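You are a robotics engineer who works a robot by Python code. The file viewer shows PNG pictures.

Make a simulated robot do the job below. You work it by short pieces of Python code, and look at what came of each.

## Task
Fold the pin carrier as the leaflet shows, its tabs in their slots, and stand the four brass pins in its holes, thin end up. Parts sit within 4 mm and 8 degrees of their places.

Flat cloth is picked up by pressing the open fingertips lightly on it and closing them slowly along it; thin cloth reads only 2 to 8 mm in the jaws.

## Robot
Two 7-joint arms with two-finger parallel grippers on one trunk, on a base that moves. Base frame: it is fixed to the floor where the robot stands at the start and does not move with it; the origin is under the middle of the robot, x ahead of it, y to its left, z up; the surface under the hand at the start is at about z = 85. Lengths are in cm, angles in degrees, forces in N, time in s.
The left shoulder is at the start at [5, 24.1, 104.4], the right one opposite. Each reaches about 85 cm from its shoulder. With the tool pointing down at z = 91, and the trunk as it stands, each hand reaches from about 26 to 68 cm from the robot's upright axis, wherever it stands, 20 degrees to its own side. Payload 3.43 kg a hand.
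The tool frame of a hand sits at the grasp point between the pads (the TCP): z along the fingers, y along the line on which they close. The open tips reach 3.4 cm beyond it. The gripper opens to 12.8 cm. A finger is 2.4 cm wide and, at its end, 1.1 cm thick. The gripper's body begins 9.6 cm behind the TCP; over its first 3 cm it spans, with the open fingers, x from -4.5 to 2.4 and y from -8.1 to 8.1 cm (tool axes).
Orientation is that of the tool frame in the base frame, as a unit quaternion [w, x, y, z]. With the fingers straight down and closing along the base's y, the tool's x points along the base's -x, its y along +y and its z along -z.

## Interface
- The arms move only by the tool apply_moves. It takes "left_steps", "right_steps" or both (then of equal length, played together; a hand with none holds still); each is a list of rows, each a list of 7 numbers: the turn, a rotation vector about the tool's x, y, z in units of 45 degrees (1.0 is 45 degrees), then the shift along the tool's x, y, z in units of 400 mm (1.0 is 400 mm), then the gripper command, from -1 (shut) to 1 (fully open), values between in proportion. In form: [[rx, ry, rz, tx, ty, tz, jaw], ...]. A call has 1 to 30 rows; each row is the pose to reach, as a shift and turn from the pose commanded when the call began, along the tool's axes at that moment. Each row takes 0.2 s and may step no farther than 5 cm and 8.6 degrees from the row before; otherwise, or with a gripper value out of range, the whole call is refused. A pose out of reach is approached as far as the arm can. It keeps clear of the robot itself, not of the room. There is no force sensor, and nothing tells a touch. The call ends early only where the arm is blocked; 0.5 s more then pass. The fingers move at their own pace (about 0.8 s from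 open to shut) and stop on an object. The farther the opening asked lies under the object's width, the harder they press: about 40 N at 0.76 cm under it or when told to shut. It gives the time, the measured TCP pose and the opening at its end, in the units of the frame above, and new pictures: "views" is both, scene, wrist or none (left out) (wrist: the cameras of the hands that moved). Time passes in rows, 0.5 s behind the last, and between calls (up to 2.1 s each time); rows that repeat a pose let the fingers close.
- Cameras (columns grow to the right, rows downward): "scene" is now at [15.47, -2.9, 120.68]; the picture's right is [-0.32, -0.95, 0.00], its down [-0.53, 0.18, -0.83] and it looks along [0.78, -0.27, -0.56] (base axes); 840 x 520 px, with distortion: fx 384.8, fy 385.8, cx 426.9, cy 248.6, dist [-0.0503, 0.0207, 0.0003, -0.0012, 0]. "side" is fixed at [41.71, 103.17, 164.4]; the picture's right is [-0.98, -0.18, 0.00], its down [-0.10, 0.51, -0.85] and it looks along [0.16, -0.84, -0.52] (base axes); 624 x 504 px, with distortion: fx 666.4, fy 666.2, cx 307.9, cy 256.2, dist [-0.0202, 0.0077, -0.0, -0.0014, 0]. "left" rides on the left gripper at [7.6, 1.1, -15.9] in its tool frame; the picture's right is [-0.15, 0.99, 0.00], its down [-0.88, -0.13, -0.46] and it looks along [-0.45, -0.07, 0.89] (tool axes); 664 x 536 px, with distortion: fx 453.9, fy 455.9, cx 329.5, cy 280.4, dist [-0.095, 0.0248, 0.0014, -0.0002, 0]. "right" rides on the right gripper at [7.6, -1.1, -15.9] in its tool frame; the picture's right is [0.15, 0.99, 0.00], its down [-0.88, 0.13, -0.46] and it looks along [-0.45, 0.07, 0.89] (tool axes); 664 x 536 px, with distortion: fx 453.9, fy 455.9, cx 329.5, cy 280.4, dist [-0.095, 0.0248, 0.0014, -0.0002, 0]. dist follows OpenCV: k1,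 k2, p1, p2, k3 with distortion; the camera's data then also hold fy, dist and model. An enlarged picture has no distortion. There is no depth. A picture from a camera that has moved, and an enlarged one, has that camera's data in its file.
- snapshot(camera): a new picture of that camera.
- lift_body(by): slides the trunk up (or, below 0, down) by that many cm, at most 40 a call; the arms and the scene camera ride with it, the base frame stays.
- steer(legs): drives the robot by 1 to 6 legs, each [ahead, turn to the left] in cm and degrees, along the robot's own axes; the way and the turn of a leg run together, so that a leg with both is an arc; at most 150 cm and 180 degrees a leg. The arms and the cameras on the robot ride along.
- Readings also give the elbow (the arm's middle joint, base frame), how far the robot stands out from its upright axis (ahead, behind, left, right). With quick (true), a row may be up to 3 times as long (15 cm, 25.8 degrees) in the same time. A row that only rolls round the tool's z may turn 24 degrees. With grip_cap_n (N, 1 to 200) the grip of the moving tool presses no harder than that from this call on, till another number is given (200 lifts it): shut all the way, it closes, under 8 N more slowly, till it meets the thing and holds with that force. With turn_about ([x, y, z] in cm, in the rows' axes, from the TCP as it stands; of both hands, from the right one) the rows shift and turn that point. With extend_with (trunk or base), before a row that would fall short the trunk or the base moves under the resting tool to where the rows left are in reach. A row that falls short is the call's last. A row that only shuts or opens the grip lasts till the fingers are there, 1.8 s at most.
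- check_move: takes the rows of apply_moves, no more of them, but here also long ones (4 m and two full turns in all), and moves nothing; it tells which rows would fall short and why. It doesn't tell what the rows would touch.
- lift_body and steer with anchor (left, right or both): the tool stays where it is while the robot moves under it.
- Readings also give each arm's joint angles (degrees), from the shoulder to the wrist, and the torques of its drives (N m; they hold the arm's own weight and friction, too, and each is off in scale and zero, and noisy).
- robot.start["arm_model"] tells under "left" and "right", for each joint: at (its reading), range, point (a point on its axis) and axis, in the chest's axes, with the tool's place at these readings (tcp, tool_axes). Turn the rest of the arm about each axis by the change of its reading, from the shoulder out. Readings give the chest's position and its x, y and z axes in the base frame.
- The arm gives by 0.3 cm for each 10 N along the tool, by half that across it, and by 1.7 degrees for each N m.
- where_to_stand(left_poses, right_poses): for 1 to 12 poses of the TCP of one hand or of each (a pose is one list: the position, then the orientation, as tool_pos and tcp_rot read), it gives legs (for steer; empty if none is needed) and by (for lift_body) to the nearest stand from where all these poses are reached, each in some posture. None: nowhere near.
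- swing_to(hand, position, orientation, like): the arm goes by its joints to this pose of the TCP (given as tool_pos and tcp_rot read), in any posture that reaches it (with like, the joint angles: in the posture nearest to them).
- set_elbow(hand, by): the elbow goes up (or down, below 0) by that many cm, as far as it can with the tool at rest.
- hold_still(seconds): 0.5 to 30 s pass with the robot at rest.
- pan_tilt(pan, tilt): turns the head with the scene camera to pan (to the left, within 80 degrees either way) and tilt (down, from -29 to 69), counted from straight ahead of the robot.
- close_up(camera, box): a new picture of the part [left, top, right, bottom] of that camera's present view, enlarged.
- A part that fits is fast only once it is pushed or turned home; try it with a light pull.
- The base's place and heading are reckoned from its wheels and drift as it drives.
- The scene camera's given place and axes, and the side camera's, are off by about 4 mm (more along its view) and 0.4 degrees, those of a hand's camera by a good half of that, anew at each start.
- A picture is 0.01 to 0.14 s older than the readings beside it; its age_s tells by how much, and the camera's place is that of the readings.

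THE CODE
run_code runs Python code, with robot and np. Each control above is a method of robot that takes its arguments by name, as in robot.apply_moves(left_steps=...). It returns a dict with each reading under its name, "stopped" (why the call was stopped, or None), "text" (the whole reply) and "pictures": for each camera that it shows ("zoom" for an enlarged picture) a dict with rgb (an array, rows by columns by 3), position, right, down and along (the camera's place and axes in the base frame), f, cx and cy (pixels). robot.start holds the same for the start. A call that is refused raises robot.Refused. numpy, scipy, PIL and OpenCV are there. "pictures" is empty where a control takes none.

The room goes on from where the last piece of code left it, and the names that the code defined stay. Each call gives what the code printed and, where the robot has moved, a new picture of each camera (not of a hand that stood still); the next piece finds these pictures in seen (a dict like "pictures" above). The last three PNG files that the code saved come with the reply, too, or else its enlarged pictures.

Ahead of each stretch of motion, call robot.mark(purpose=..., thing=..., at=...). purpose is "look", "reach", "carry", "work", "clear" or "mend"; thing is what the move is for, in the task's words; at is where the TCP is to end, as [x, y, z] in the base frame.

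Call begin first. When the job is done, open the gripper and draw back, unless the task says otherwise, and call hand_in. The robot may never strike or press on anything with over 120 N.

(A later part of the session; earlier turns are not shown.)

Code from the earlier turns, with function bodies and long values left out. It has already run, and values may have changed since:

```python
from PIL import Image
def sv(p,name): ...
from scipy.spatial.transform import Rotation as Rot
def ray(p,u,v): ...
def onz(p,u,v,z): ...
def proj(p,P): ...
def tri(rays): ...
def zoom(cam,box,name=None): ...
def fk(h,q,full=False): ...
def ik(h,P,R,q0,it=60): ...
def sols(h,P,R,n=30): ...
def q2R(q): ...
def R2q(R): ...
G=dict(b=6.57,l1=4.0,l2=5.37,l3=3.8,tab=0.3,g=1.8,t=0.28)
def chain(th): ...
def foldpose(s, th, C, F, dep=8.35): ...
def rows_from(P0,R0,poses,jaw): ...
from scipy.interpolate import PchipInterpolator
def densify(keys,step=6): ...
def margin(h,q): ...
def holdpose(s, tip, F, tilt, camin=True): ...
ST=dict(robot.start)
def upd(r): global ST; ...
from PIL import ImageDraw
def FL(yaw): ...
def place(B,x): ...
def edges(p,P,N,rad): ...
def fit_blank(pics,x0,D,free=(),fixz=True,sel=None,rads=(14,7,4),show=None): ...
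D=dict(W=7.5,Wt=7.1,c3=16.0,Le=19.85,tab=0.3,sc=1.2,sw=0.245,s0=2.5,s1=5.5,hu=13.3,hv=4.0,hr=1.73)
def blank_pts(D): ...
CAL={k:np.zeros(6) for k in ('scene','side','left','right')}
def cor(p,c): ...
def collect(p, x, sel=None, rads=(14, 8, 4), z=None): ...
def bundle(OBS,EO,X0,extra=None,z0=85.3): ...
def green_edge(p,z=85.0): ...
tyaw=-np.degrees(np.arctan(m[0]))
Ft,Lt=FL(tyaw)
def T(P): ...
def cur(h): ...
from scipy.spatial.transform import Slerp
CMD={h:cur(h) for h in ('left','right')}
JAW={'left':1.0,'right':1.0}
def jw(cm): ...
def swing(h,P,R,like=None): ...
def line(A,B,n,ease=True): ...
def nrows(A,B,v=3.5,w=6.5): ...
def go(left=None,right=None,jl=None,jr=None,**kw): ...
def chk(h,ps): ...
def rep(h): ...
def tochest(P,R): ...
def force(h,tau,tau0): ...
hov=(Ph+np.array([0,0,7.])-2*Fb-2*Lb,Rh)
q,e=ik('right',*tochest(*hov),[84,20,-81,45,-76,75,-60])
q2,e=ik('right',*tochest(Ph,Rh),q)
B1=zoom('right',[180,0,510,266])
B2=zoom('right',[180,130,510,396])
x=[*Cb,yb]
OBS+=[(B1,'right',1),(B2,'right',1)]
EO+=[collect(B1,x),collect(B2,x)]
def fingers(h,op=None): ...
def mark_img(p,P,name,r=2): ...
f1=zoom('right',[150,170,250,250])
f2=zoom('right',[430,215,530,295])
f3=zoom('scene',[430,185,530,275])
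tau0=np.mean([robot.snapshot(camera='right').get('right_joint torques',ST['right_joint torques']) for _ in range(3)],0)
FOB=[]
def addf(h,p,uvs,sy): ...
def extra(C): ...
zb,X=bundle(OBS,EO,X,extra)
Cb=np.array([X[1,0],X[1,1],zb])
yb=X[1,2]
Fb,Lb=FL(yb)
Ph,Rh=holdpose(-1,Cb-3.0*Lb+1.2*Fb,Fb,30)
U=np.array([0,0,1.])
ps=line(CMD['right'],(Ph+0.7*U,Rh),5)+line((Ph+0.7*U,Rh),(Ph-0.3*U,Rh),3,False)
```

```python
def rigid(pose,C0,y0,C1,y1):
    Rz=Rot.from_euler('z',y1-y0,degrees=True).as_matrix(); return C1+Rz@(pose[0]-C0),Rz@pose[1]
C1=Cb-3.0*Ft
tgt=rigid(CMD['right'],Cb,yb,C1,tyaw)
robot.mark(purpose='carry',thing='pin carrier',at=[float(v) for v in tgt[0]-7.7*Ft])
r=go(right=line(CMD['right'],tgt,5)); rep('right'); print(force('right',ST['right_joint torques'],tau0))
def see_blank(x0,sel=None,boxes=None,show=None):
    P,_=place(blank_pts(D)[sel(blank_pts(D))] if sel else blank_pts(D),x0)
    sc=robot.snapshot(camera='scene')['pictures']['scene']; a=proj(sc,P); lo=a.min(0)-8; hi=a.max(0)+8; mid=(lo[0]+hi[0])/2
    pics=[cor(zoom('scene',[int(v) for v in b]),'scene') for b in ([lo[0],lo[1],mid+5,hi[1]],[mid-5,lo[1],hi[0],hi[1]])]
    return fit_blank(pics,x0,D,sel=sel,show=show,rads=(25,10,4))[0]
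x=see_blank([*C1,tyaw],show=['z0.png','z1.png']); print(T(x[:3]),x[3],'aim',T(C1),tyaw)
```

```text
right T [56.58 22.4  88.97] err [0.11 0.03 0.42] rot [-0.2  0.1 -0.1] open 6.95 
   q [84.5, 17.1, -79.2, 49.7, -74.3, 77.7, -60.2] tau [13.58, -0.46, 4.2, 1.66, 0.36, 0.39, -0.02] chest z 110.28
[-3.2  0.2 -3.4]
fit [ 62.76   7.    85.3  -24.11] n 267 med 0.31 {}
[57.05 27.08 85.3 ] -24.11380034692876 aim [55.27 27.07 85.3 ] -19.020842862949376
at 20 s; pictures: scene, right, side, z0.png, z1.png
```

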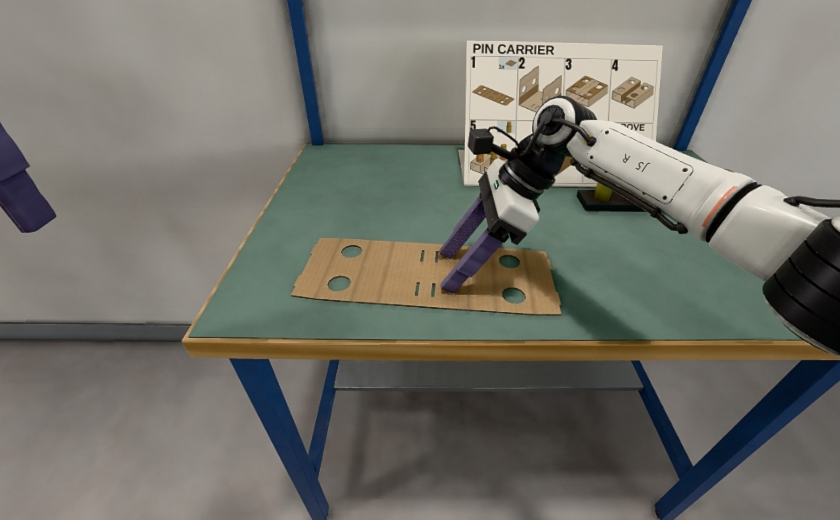

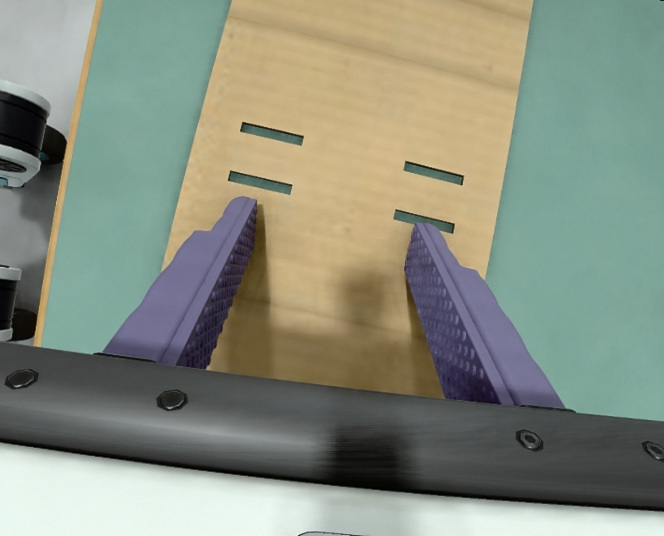

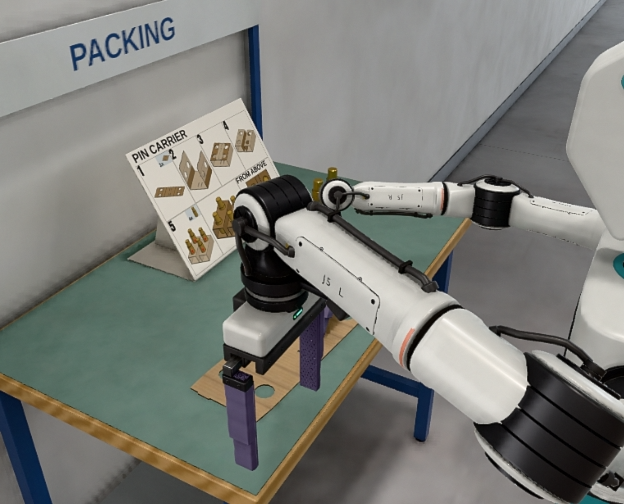

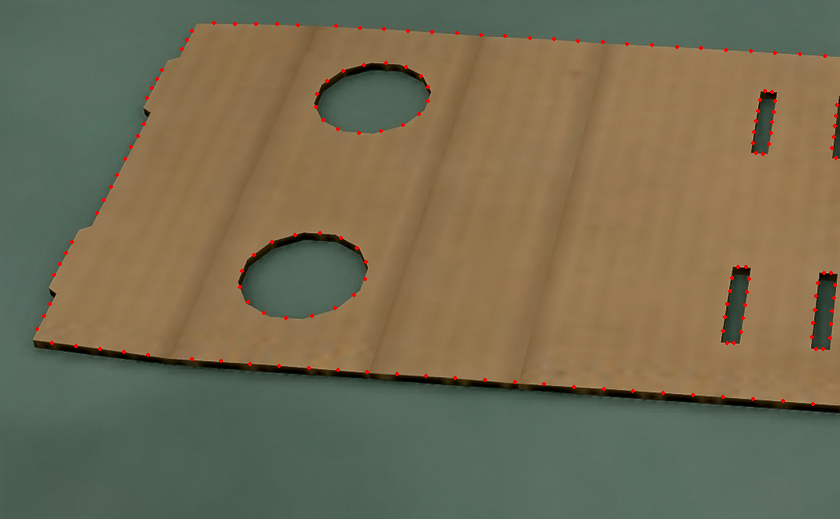

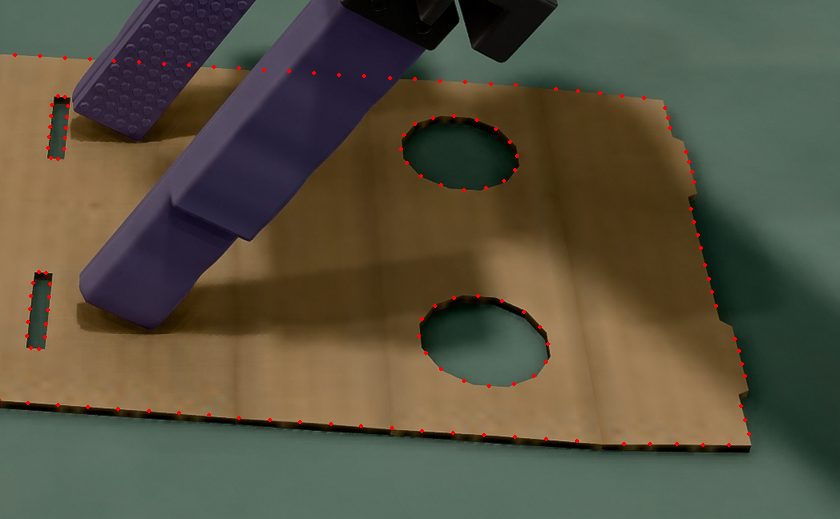

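```python
xb=x
w=cor(zoom('right',[150,0,540,315]),'right')
x2=fit_blank([w],xb,D,fixz=False,rads=(10,5,3))[0]; print(T(x2[:3]),x2[3])
f=cor(zoom('scene',[432,240,492,300]),'scene'); mark_img(f,fingers('right'),'z0.png')
f=cor(zoom('side',[318,268,400,334]),'side'); mark_img(f,fingers('right'),'z1.png')
print(T(fingers('right')))
print(robot.snapshot(camera='right')['text'])
```

```text
fit [ 62.72   6.9   85.34 -24.09] n 91 med 0.22 {}
[57.05 26.97 85.34] -24.085571189681964
[[60.06 25.15 86.65]
 [60.07 23.07 85.44]
 [53.11 25.15 86.62]
 [53.12 23.07 85.41]]
taken
at 20 s; pictures: z0.png, z1.png
```

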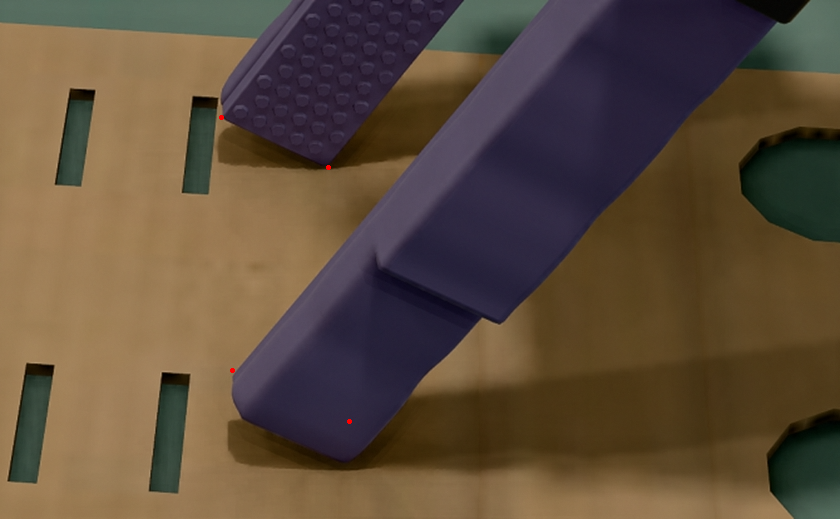

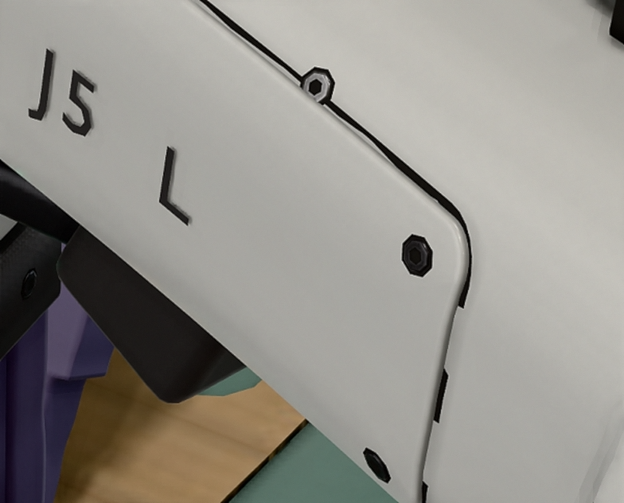

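```python
def path(A,way,v=3.0,w=6.0):
    # smooth path through waypoints, eased at both ends
    W=[A]+way; d=[max(np.linalg.norm(b[0]-a[0])/v,np.degrees(Rot.from_matrix(a[1].T@b[1]).magnitude())/w,0.6) for a,b in zip(W[:-1],W[1:])]
    s=np.r_[0,np.cumsum(d)]; n=int(np.ceil(s[-1]))+1; t=np.arange(1,n+1)/n; t=(0.55*t+0.45*(3*t*t-2*t**3))*s[-1]
    fP=PchipInterpolator(s,np.array([p for p,_ in W])); S=Slerp(s,Rot.from_matrix([r for _,r in W]))
    return [(fP(k),S(min(k,s[-1])).as_matrix()) for k in t]
Cb=(np.array(xb[:3])+np.array(x2[:3]))/2; Cb[2]=85.3; yb=-24.1; Fb,Lb=FL(yb)
Pe,Re=holdpose(-1,Cb-13.3*Lb-0.3*U,Fb,0)
way=[(CMD['right'][0]+1.5*U-0.5*Lb,CMD['right'][1]),(Pe+2.0*U+1.0*Lb,Re),(Pe+0.9*U,Re)]
ps=path(CMD['right'],way)
print(len(ps),chk('right',ps+[(Pe,Re)]))
robot.mark(purpose='mend',thing='pin carrier',at=[float(v) for v in Pe])
r=go(right=ps); rep('right'); tau0=np.array(ST['right_joint torques'])
w=cor(zoom('right',[180,130,510,396]),'right'); mark_img(w,np.vstack([fingers('right'),fingers('right')*[1,1,0]+[0,0,85.3]]),'z0.png')
```

```text
8 every row is in reach
right T [55.83 13.65 89.41] err [-0.04 -0.12  0.11] rot [-0.3  0.2 -0.3] open 7.01 
   q [93.7, 15.0, -92.1, 50.8, -86.5, 91.1, -49.3] tau [16.38, -0.53, 5.37, -0.77, -0.03, 0.04, -0.02] chest z 110.28
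at 22 s; pictures: scene, right, side, z0.png
```

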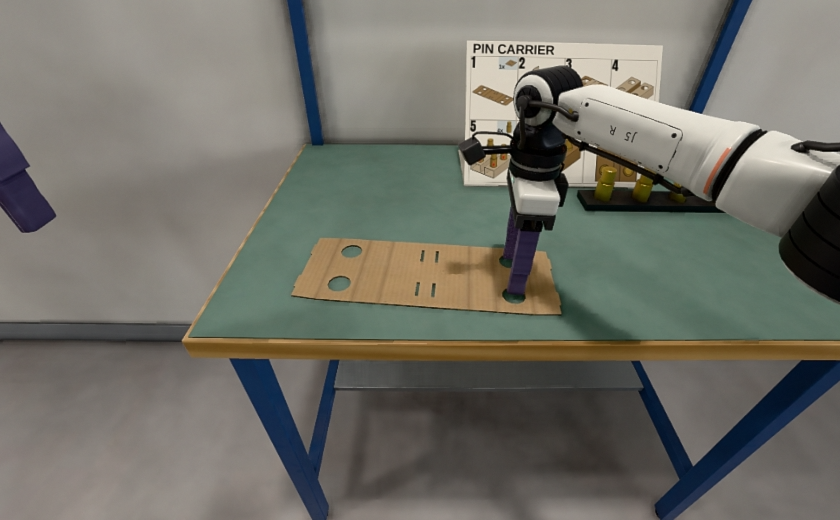

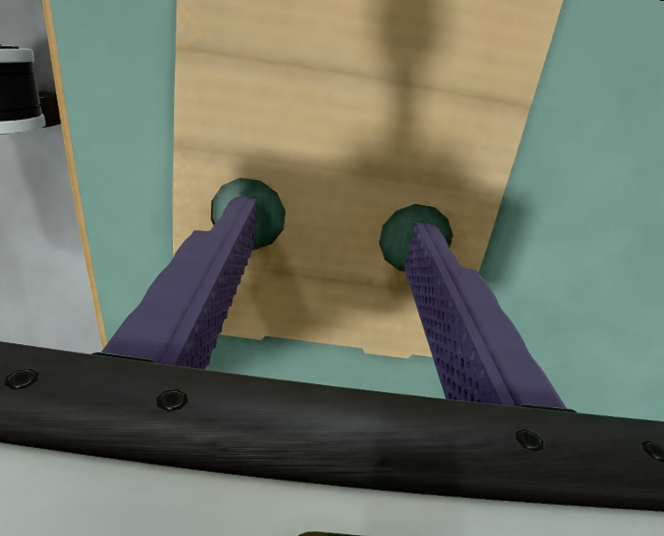

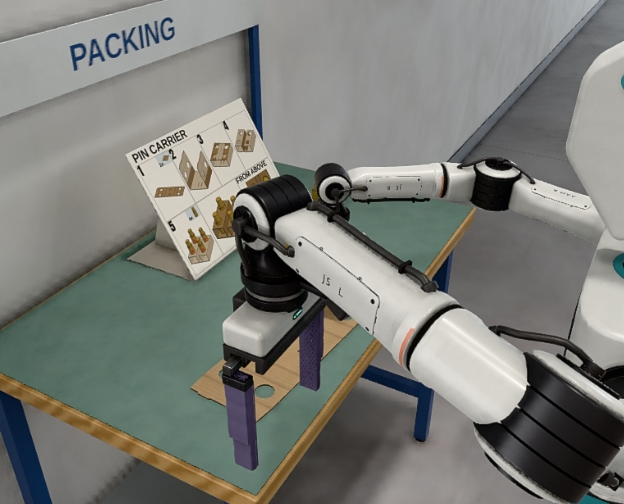

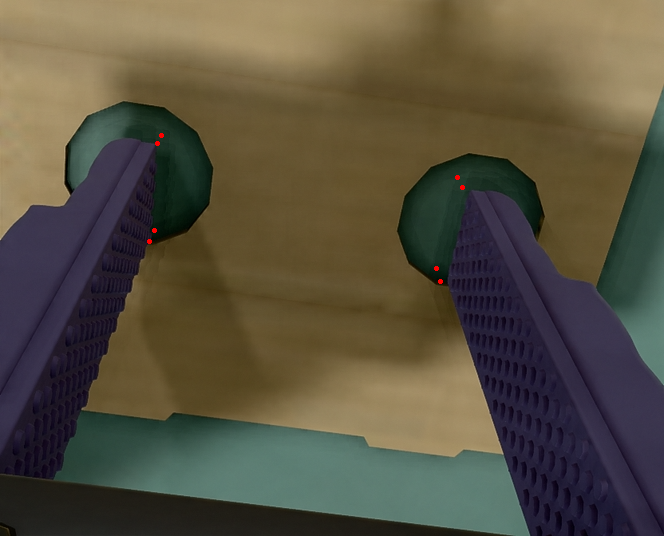

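```python
Pd=Pe+0.15*Lb-0.15*U
r=go(right=line(CMD['right'],(Pd,Re),3)); rep('right')
r=go(right=[(Pd,Re)],jr=jw(4.6),grip_cap_n=10); rep('right')
if 5.2<ST['right_opening']<5.9:
    C1=Cb-1.6*Ft
    tgt=rigid((Pe-0.15*U,Re),Cb,yb,C1,tyaw)
    robot.mark(purpose='carry',thing='pin carrier',at=[float(v) for v in tgt[0]-8*Ft])
    r=go(right=line(CMD['right'],tgt,4)); rep('right')
    x=see_blank([*C1,tyaw]); print(T(x[:3]),x[3],'aim',T(C1),tyaw)
```

```text
right T [55.87 13.87 88.39] err [-0.01 -0.06  0.14] rot [-0.3  0.2 -0.3] open 7.01 
   q [92.8, 14.7, -92.4, 50.8, -86.8, 90.2, -49.1] tau [14.82, -1.12, 4.83, -0.41, 0.06, -0.23, 0.0] chest z 110.29
right T [55.85 13.91 88.37] err [-0.04 -0.01  0.12] rot [0.1 0.1 0.1] open 5.33 
   q [92.8, 14.4, -92.4, 50.4, -86.8, 90.4, -48.9] tau [15.04, -0.57, 4.56, -0.67, -0.03, 0.14, -0.01] chest z 110.28
right T [55.53 13.85 88.4 ] err [0.08 0.13 0.15] rot [-0.1  0.2  0.4] open 5.33 
   q [92.8, 15.3, -92.3, 52.1, -86.8, 90.2, -53.0] tau [13.54, 1.37, 3.76, -0.37, -0.29, 0.78, -0.13] chest z 110.29
fit [ 61.54   7.7   85.3  -19.51] n 266 med 0.37 {}
[55.67 27.33 85.3 ] -19.50586208991064 aim [55.45 27.02 85.3 ] -19.020842862949376
at 26 s; pictures: scene, right, side, 072_zoom.png, 073_zoom.png
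```

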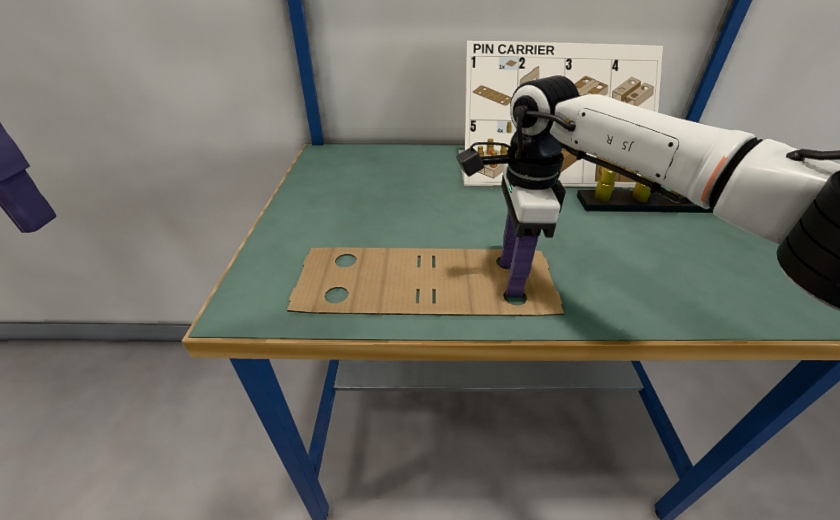

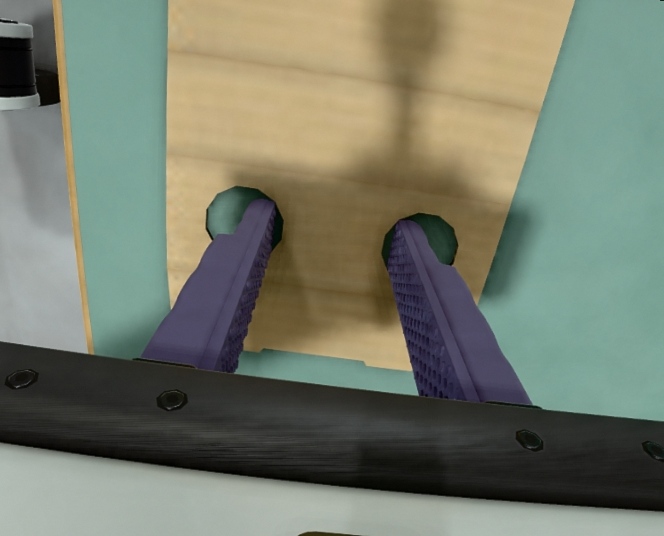

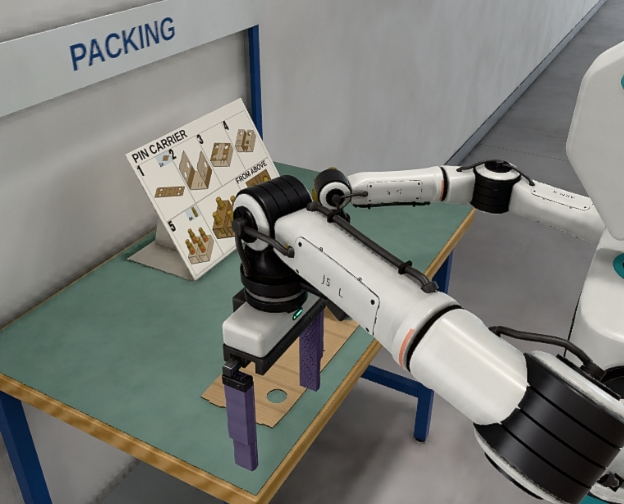

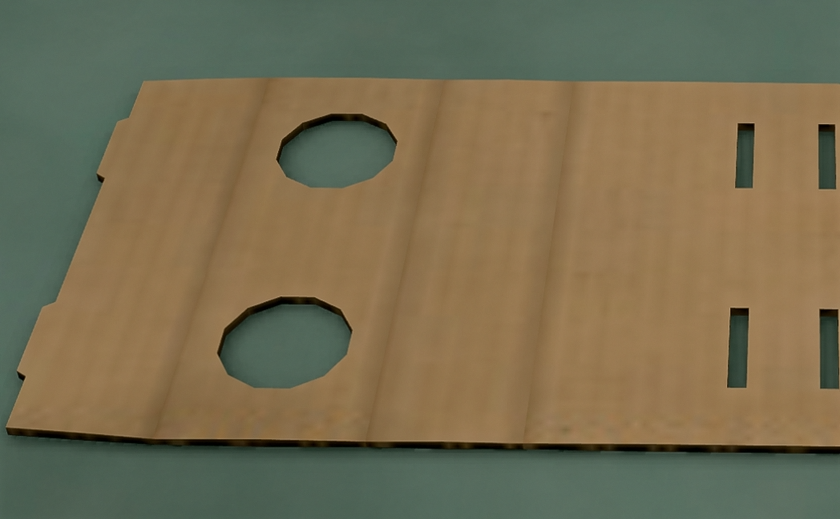

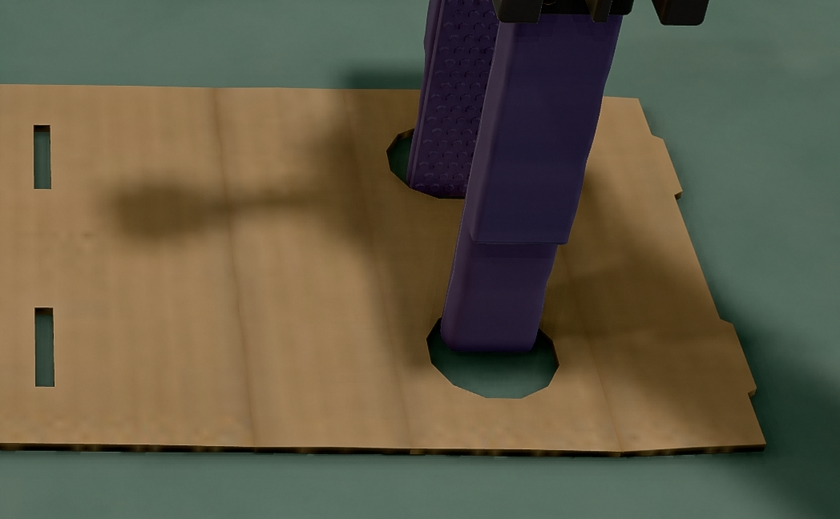

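```python
def drive(legs,**kw):
    a=ST['robot x, y, heading']; r=upd(robot.steer(legs=legs,**kw)); b=ST['robot x, y, heading']
    for h in CMD: CMD[h]=rigid(CMD[h],np.array([a[0],a[1],0]),a[2],np.array([b[0],b[1],0]),b[2])
    return r
r=drive([[-8.2,0]]); print(ST['robot x, y, heading']); rep('right')
xb=see_blank([*(np.array(x[:3])-8.2*Ft),x[3]],show=['z0.png','z1.png']); print(T(xb[:3]),xb[3])
Pg=np.vstack([green_edge(cor(zoom('scene',b),'scene')) for b in ([200,270,300,330],[560,270,760,350])]); print(T(Pg))
```

```text
[-3.65, 30.6, -18.9]
right T [47.02 13.71 88.45] err [-0.26 -0.11  0.2 ] rot [ 0.1 -0.1  0.7] open 5.34 
   q [92.8, 15.5, -92.3, 52.5, -86.8, 90.4, -52.9] tau [14.83, 0.52, 4.54, -0.67, -0.6, -0.82, 0.01] chest z 110.14
fit [ 53.42  10.32  85.3  -19.3 ] n 245 med 0.37 {}
[47.14 27.17 85.3 ] -19.29641753799416
[[ 43.63  58.59  85.  ]
 [ 43.61  57.85  85.  ]
 [ 43.61  57.13  85.  ]
 [ 43.62  56.4   85.  ]
 [ 43.63  55.68  85.  ]
 [ 43.6   54.94  85.  ]
 [ 43.61  54.22  85.  ]
 [ 43.62  53.49  85.  ]
 [ 43.6   52.76  85.  ]
 [ 43.6   52.04  85.  ]
 [ 43.61  51.31  85.  ]
 [ 43.61  50.58  85.  ]
 [ 43.62  49.86  85.  ]
 [ 43.6   49.12  85.  ]
 [ 43.6   48.4   85.  ]
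 [ 43.61  47.67  85.  ]
 [ 44.9   47.28  85.  ]
 [ 43.49   2.56  85.  ]
 [ 43.5    1.05  85.  ]
 [ 43.46  -0.44  85.  ]
 [ 43.47  -1.95  85.  ]
 [ 43.48  -3.47  85.  ]
 [ 43.5   -4.98  85.  ]
 [ 43.45  -6.47  85.  ]
 [ 43.47  -7.99  85.  ]
 [ 43.48  -9.51  85.  ]
 [ 43.44 -11.    85.  ]
 [ 43.45 -12.52  85.  ]
 [ 43.46 -14.03  85.  ]
 [ 43.42 -15.52  85.  ]
 [ 43.43 -17.05  85.  ]
 [ 43.44 -18.57  85.  ]
 [ 43.45 -20.09  85.  ]
 [ 43.41 -21.58  85.  ]
 [ 43.42 -23.11  85.  ]]
at 27 s; pictures: scene, right, left, side, z0.png, z1.png
```

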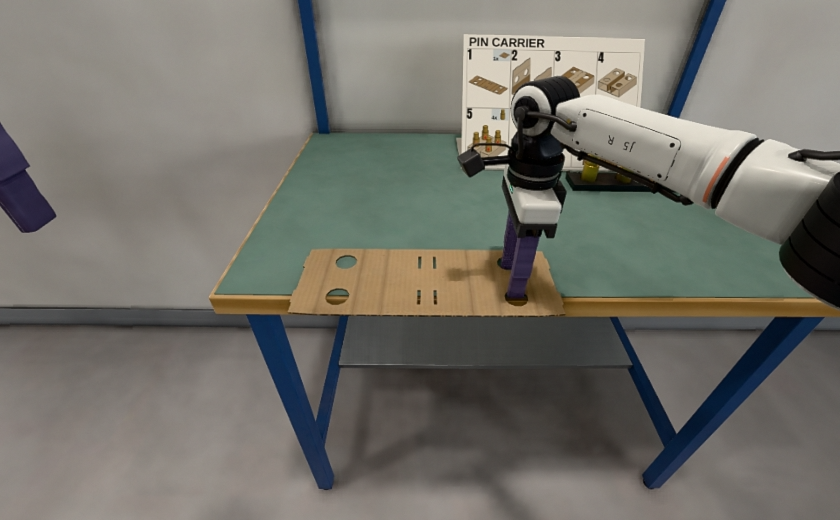

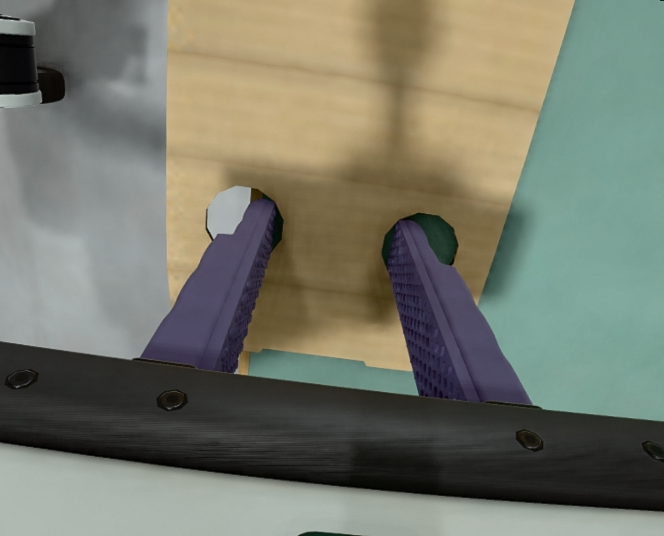

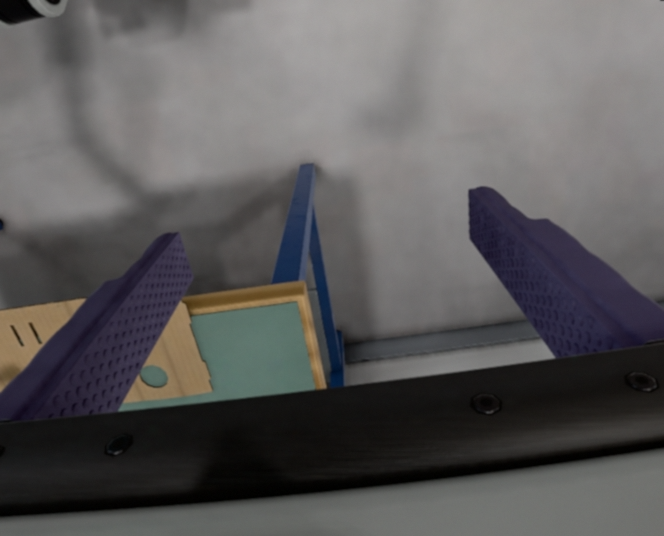

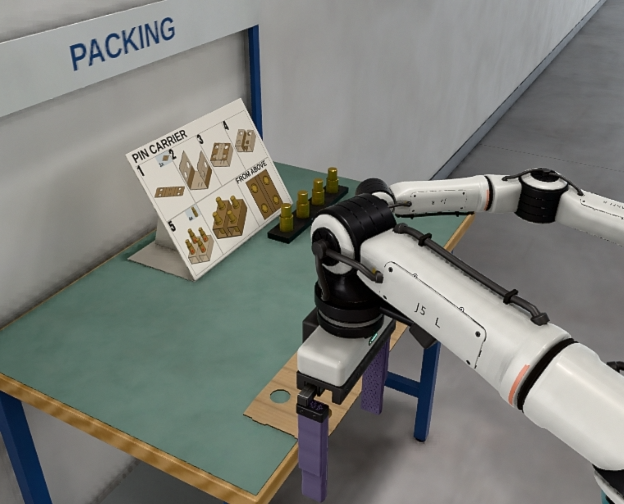

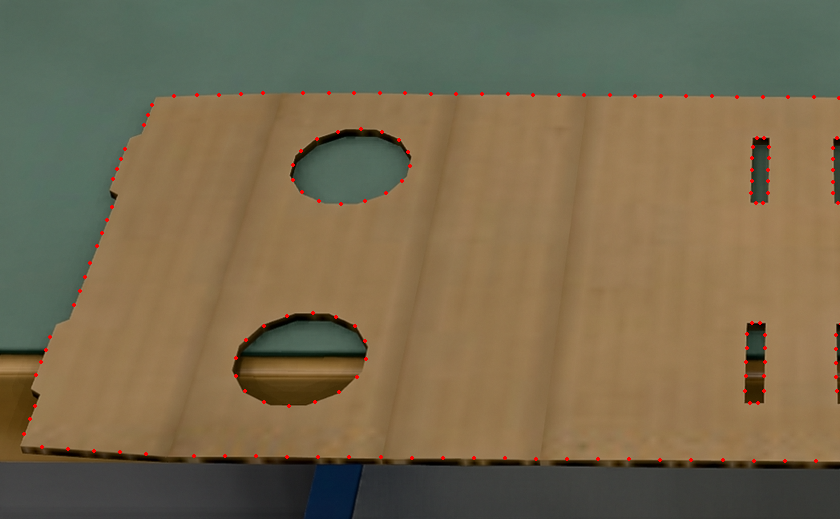

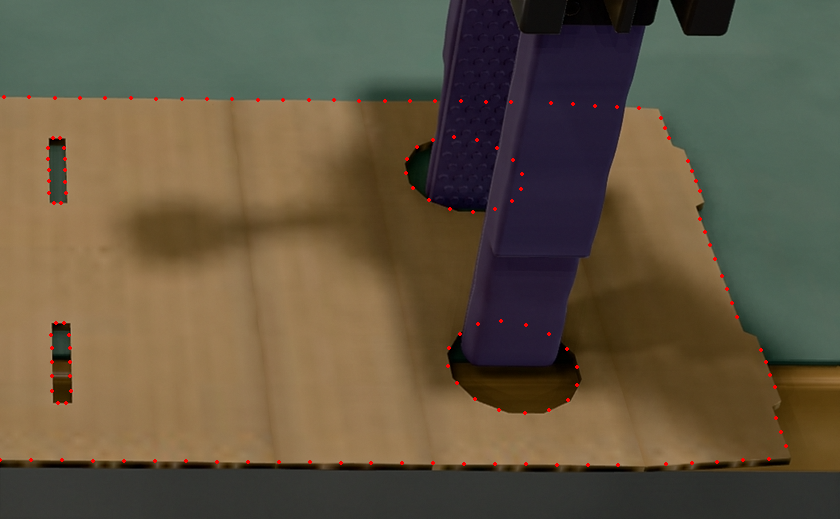

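```python
P,R=CMD['right']; CMD['right']=(P-0.25*Ft-0.15*Lt,R@Rot.from_euler('z',0.4,degrees=True).as_matrix())
CMD['left']=cur('left')
Cb=np.array(xb[:3]); yb=xb[3]; Fb,Lb=FL(yb)
Ph,Rh=holdpose(-1,Cb-3.0*Lb+1.5*Fb,Fb,30)
P,R=CMD['right']
robot.mark(purpose='reach',thing='pin carrier',at=[float(v) for v in Ph])
r=go(right=[(P,R)],jr=jw(6.8))
ps=path((P,R),[(P+1.2*U,R),(Ph+1.6*U-1.0*Lb,Rh),(Ph+0.5*U,Rh)])
print(chk('right',ps+[(Ph-0.7*U,Rh)]))
r=go(right=ps); rep('right'); tau0=np.array(ST['right_joint torques'])
xb=see_blank(xb); print(T(xb[:3]),xb[3])
r=go(right=line(CMD['right'],(Ph-0.7*U,Rh),3)); rep('right'); print(force('right',ST['right_joint torques'],tau0))
xb=see_blank(xb); print(T(xb[:3]),xb[3])
```

```text
every row is in reach
right T [48.68 22.61 89.36] err [0.06 0.15 0.02] rot [-0.2 -0.2  0.3] open 6.81 
   q [85.2, 15.5, -78.8, 46.8, -74.3, 78.9, -60.7] tau [16.8, 0.2, 5.42, 1.28, 0.36, -0.33, 0.06] chest z 110.14
fit [ 53.39  10.33  85.3  -19.3 ] n 264 med 0.3 {}
[47.11 27.17 85.3 ] -19.295552236807733
right T [48.72 22.43 88.8 ] err [ 0.1  -0.03  0.66] rot [-0.1 -0.1  0.1] open 6.83 
   q [84.6, 15.6, -78.9, 46.8, -74.4, 78.2, -61.1] tau [12.12, -0.4, 3.27, 0.63, -0.18, -0.19, -0.06] chest z 110.16
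[ 1.3  1.8 -8.4]
fit [ 53.41  10.33  85.3  -19.31] n 266 med 0.32 {}
[47.12 27.18 85.3 ] -19.30545832224494
at 31 s; pictures: scene, right, side, 087_zoom.png, 090_zoom.png, 091_zoom.png
```

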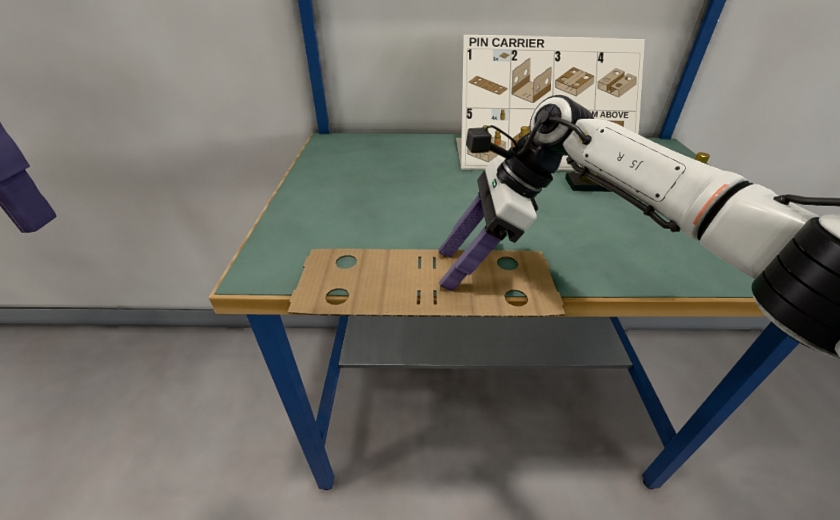

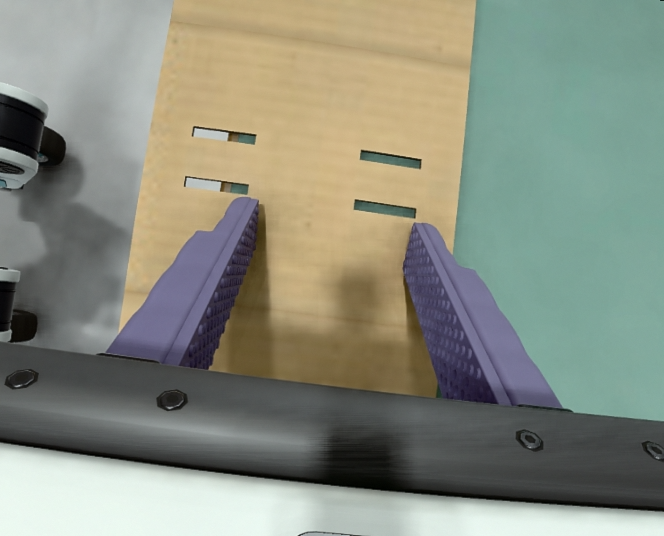

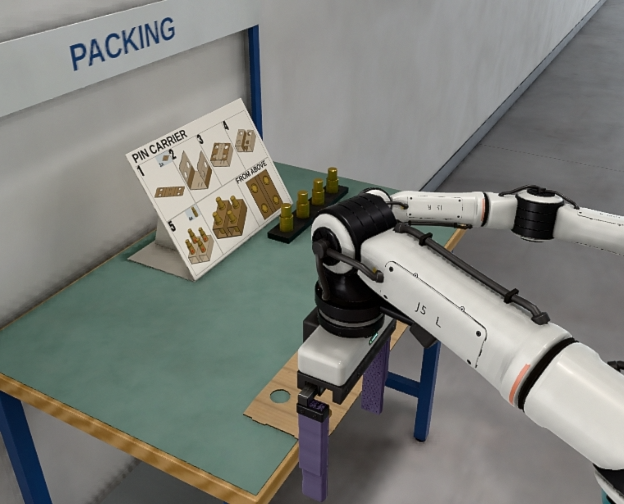

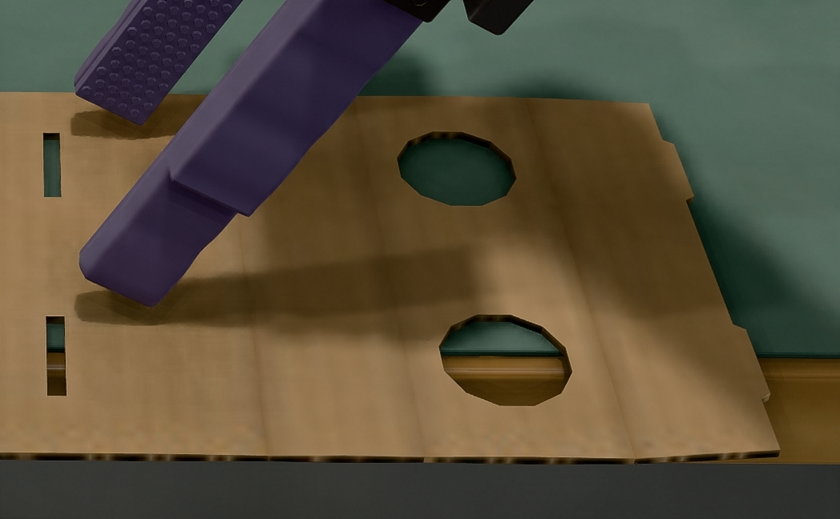

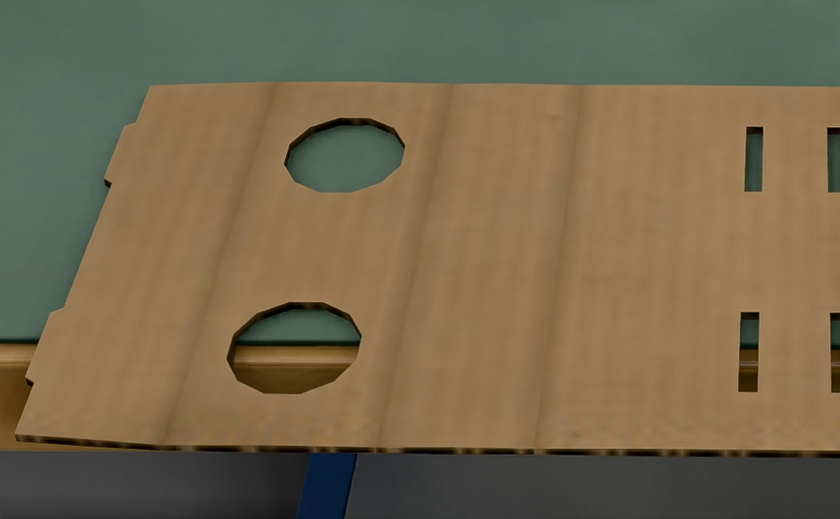

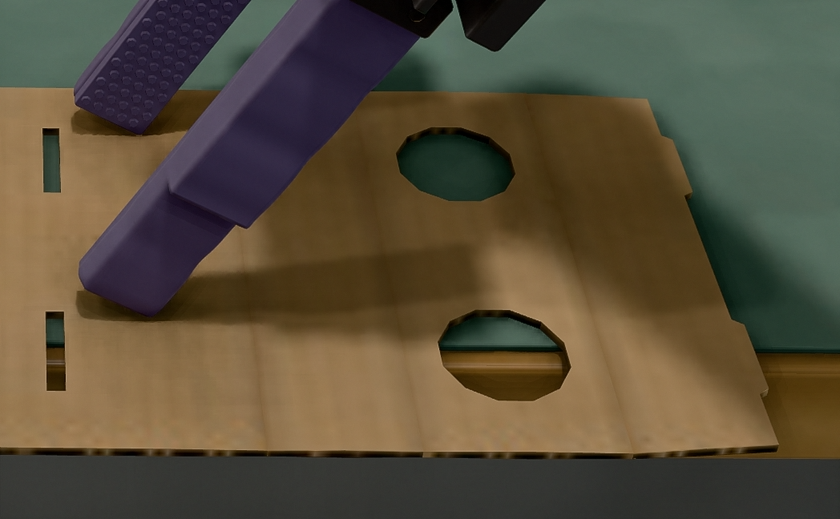

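```python
Cm=Cb-0.15*U
DEP=8.2   # TCP this far in front of the centre line: fingertips 4.8 from it
G['g']=1.75
def fromchest(p): return np.array(ST['chest position'])+np.array(ST['chest axes']).T@p
def simswing(h,q0,q1,n=12):
    for t in np.linspace(0,1,n):
        q=np.array(q0)*(1-t)+np.array(q1)*t; p,R,pts,_=fk(h,q,True)
        tips=np.array([fromchest(p+R@np.array([0,y,3.4])) for y in(-7.5,7.5)])
        print(round(t,2),T(tips).round(0).tolist(),'cam',T(fromchest(p+R@np.array([8,0,-16]))).round(0),'elb',T(fromchest(pts[3])).round(0))
P0,R0=foldpose(1,(0,0,0),Cm,Fb,DEP)
pre=(P0-6.0*Fb+1.5*U+2*Lb,R0)
q,e=ik('left',*tochest(*pre),[-12,7,-18,115,-57,-22,149]); print(q.round(0),e)
q1,e=ik('left',*tochest(P0,R0),q); print(q1.round(0),e)
simswing('left',ST['left_joint angles'],q)
```

```text
[-22.  13. -18. 129. -54. -26. 146.] 1.2270063392909684e-05
[-10.   9. -20. 117. -54. -26. 146.] 1.2107176966135284e-05
0.0 [[27.0, 58.0, 109.0], [27.0, 73.0, 109.0]] cam [ 19.  65. 128.] elb [ -1.  74. 130.]
0.09 [[32.0, 66.0, 102.0], [28.0, 81.0, 103.0]] cam [ 20.  70. 121.] elb [ -2.  78. 126.]
0.18 [[35.0, 74.0, 95.0], [27.0, 87.0, 97.0]] cam [ 21.  73. 113.] elb [ -3.  81. 121.]
0.27 [[36.0, 79.0, 89.0], [27.0, 90.0, 90.0]] cam [ 21.  75. 105.] elb [ -5.  83. 115.]
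0.36 [[38.0, 81.0, 83.0], [27.0, 91.0, 83.0]] cam [21. 75. 97.] elb [ -7.  83. 109.]
0.45 [[39.0, 81.0, 79.0], [27.0, 90.0, 76.0]] cam [20. 73. 90.] elb [ -9.  82. 104.]
0.55 [[39.0, 78.0, 76.0], [28.0, 86.0, 71.0]] cam [20. 69. 84.] elb [-10.  81.  98.]
0.64 [[40.0, 72.0, 75.0], [30.0, 80.0, 68.0]] cam [20. 64. 80.] elb [-12.  78.  93.]
0.73 [[40.0, 66.0, 77.0], [32.0, 72.0, 66.0]] cam [19. 58. 79.] elb [-14.  74.  89.]
0.82 [[40.0, 59.0, 81.0], [34.0, 63.0, 68.0]] cam [19. 51. 79.] elb [-16.  69.  85.]
0.91 [[39.0, 52.0, 87.0], [36.0, 55.0, 72.0]] cam [18. 45. 82.] elb [-17.  64.  83.]
1.0 [[36.0, 47.0, 94.0], [36.0, 47.0, 79.0]] cam [17. 39. 87.] elb [-18.  58.  81.]
at 31 s; pictures: none, as the robot has not moved
```

```python
hi=(P0-4.0*Fb+14*U+6*Lb,R0)
q,e=ik('left',*tochest(*hi),[-5,25,-25,130,-50,-45,146]); print(q.round(0),e)
qq=q
for P,R in path(hi,[(P0-6*Fb+4*U+1*Lb,R0),(P0-4.5*Fb,R0),(P0,R0)]):
    qq,e=ik('left',*tochest(P,R),qq); print('  ',qq.round(0),round(e,4))
simswing('left',ST['left_joint angles'],q)
```

```text
[ -2.  31. -18. 139. -26. -49. 138.] 0.07478867162681872
   [ -6.  27. -19. 139. -32. -46. 138.] 0.0696
   [-11.  26. -21. 142. -35. -47. 137.] 0.0
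   [-14.  23. -22. 139. -42. -43. 140.] 0.0
   [-17.  19. -23. 135. -49. -37. 144.] 0.0001
   [-19.  15. -23. 128. -57. -31. 149.] 0.0
   [-17.  12. -22. 123. -61. -28. 152.] 0.0001
   [-13.  12. -22. 120. -58. -29. 151.] 0.0
   [ -9.  12. -22. 117. -55. -29. 150.] 0.0
0.0 [[27.0, 58.0, 109.0], [27.0, 73.0, 109.0]] cam [ 19.  65. 128.] elb [ -1.  74. 130.]
0.09 [[30.0, 65.0, 103.0], [27.0, 79.0, 104.0]] cam [ 19.  69. 122.] elb [ -2.  78. 127.]
0.18 [[33.0, 71.0, 98.0], [26.0, 84.0, 100.0]] cam [ 19.  71. 116.] elb [ -4.  80. 123.]
0.27 [[34.0, 75.0, 93.0], [26.0, 87.0, 94.0]] cam [ 20.  72. 110.] elb [ -5.  82. 118.]
0.36 [[36.0, 77.0, 89.0], [26.0, 88.0, 89.0]] cam [ 20.  72. 103.] elb [ -6.  83. 113.]
0.45 [[38.0, 77.0, 86.0], [27.0, 87.0, 84.0]] cam [21. 71. 98.] elb [ -7.  83. 108.]
0.55 [[41.0, 75.0, 85.0], [30.0, 84.0, 81.0]] cam [21. 68. 93.] elb [ -7.  82. 103.]
0.64 [[43.0, 71.0, 85.0], [32.0, 79.0, 78.0]] cam [22. 64. 91.] elb [-8. 81. 98.]
0.73 [[44.0, 65.0, 87.0], [35.0, 73.0, 77.0]] cam [23. 58. 89.] elb [-8. 78. 94.]
0.82 [[44.0, 60.0, 92.0], [38.0, 65.0, 79.0]] cam [23. 53. 90.] elb [-8. 75. 90.]
0.91 [[43.0, 55.0, 98.0], [40.0, 58.0, 84.0]] cam [22. 48. 93.] elb [-8. 72. 86.]
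1.0 [[40.0, 51.0, 106.0], [40.0, 51.0, 91.0]] cam [21. 43. 98.] elb [-7. 68. 83.]
at 31 s; pictures: none, as the robot has not moved
```

```python
hi=(P0-1.0*Fb+14*U+5*Lb,R0)
q,e=ik('left',*tochest(*hi),[-2,22,-20,132,-35,-42,138]); print(q.round(0),e)
robot.mark(purpose='reach',thing='left end flap of the pin carrier',at=[float(v) for v in P0])
try:
    r=swing('left',*hi,like=q); rep('left'); rep('right')
except robot.Refused as ex: print('refused',ex)
```

```text
[  3.  28. -19. 138. -21. -53. 133.] 2.4692050742546266e-06
left T [38.15 50.13 99.18] err [0.09 0.17 0.03] rot [-0.2 -0.  -0.1] open 12.8 
   q [82.4, 61.3, -110.2, 138.1, 154.7, 80.4, 14.9] tau [6.83, 0.05, 6.08, 1.82, -0.83, 0.19, 0.11] chest z 110.52
right T [48.72 22.43 88.79] err [ 0.1  -0.03  0.65] rot [-0.2  0.2  0.2] open 6.84 
   q [84.4, 15.7, -78.9, 46.8, -74.3, 78.0, -61.3] tau [12.44, -1.29, 3.09, 1.04, -0.14, -0.22, 0.0] chest z 110.52
at 36 s; pictures: scene, left, side
```

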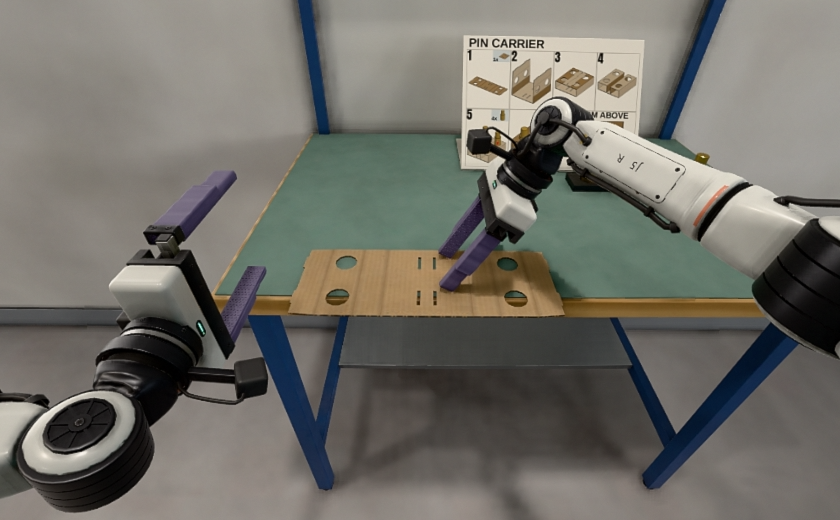

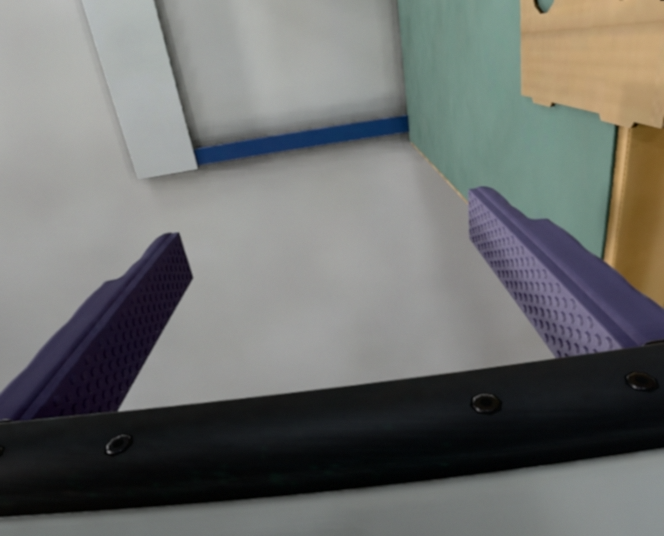

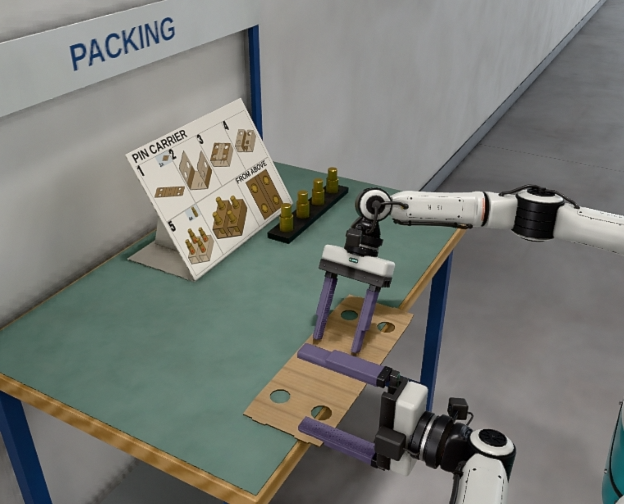

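```python
G['g']=1.9
keys=[(0,0,0),(8,17,4),(55,24,8),(108,27,12),(96,41,55),(85,56,87),(83,78,90),(82,90,90),(90,90,90)]
FLIP=np.diag([-1,-1,1.])
def fp(s,th,flip=0,C=None,F=None):
    P,R=foldpose(s,th,Cm if C is None else C,Fb if F is None else F,DEP); return (P,R@FLIP if flip else R)
ths=densify(keys,18); print(len(ths))
for flip in (0,1):
    P0,R0f=fp(1,(0,0,0),flip)
    mid=(P0-5*Fb+8*U+2*Lb,R0@Rot.from_euler('z',-90*flip,degrees=True).as_matrix())
    ps=[mid,(P0-5*Fb,R0f),(P0,R0f)]+[fp(1,t,flip) for t in ths[1:]]
    print(flip,len(ps),chk('left',ps))
```

```text
18
0 20 every row is in reach
1 20 every row is in reach
at 36 s; pictures: scene, side
```

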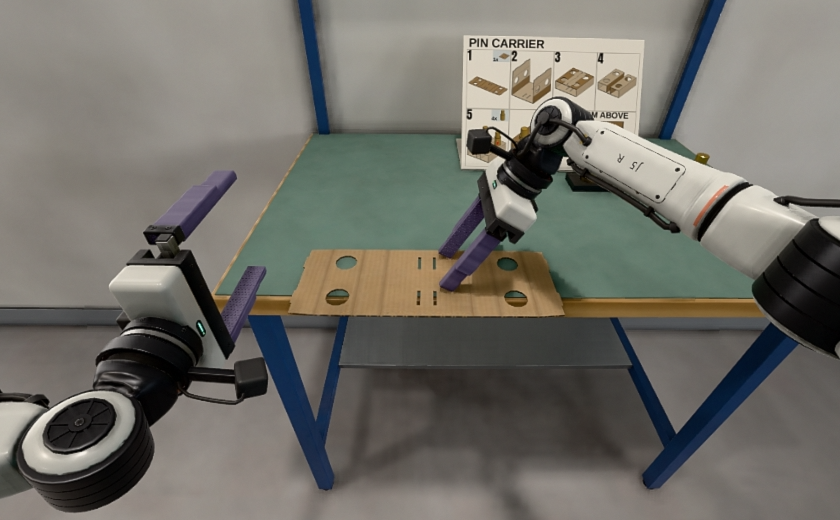

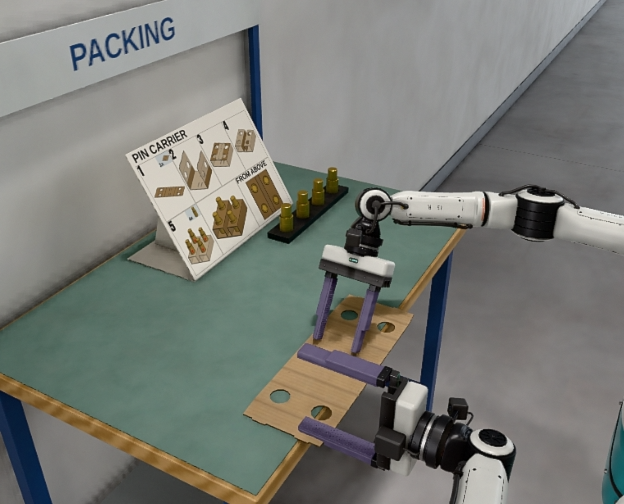

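```python
thf=densify(keys,5)
for flip in (0,1):
    P0,R0f=fp(1,(0,0,0),flip)
    mid=(P0-5*Fb+8*U+2*Lb,R0@Rot.from_euler('z',-90*flip,degrees=True).as_matrix())
    ps=path(CMD['left'],[mid,(P0-5*Fb,R0f),(P0,R0f)]); n0=len(ps); ps+=[fp(1,t,flip) for t in thf[1:]]
    qq=np.array(ST['left_joint angles']); print('flip',flip)
    for i,(P,R) in enumerate(ps):
        qq,e=ik('left',*tochest(P,R),qq,40)
        if i==n0-1 or (i>=n0 and (i-n0)%5==4) or i==len(ps)-1: print('  ',i-n0,qq.round(0),round(e,3))
print(robot.check_move(left_steps=rows_from(*CMD['left'],ps[:5],1)).keys())
```

```text
flip 0
   -1 [  65.   42. -116.  116.  140.   88.   27.] 0.0
   4 [  74.   41. -120.  121.  146.   91.    0.] 0.0
   9 [  81.   38. -123.  125.  153.   95.  -22.] 0.0
   14 [  86.   31. -121.  126.  161.  100.  -51.] 0.0
   19 [  82.   24. -112.  122.  163.  103.  -85.] 0.0
   24 [  77.   14. -109.  114.  163.  104. -118.] 0.0
   29 [  76.   10. -110.  110.  163.  105. -132.] 0.0
   34 [  76.   10. -111.  110.  163.  105. -145.] 0.0
   39 [  76.   10. -112.  109.  163.  105. -163.] 0.0
   44 [  80.    9. -121.  108.  163.  105. -170.] 0.074
   49 [  86.    7. -134.  109.  163.  105. -170.] 0.197
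   54 [  92.    5. -146.  109.  163.  104. -170.] 0.301
   59 [  90.    4. -146.  101.  163.   96. -170.] 0.567
   63 [  88.    3. -146.   93.  163.   89. -170.] 0.843
flip 1
   -1 [  2.  30. -39. 116. 121.  46. 170.] 0.0
   4 [  9.  34. -45. 121. 128.  54. 141.] 0.0
   9 [ 17.  34. -51. 125. 134.  62. 115.] 0.0
   14 [ 27.  31. -59. 126. 138.  72.  85.] 0.0
   19 [ 36.  24. -68. 122. 139.  81.  58.] 0.0
   24 [ 44.  16. -78. 114. 139.  88.  33.] 0.0
   29 [ 47.  13. -82. 110. 139.  90.  22.] 0.0
   34 [ 50.  13. -85. 110. 141.  92.  11.] 0.0
   39 [ 54.  14. -90. 109. 144.  94.  -4.] 0.0
   44 [ 57.  15. -95. 109. 146.  96. -18.] 0.0
   49 [ 61.  15. -99. 110. 149.  98. -30.] 0.0
   54 [  64.   15. -103.  109.  151.   99.  -41.] 0.0
   59 [  67.   13. -110.  106.  154.  101.  -56.] 0.0
   63 [  69.   11. -115.  104.  156.  102.  -68.] 0.0
dict_keys(['stopped', 'text', 'every row is in reach', 'pictures'])
at 36 s; pictures: scene, side
```

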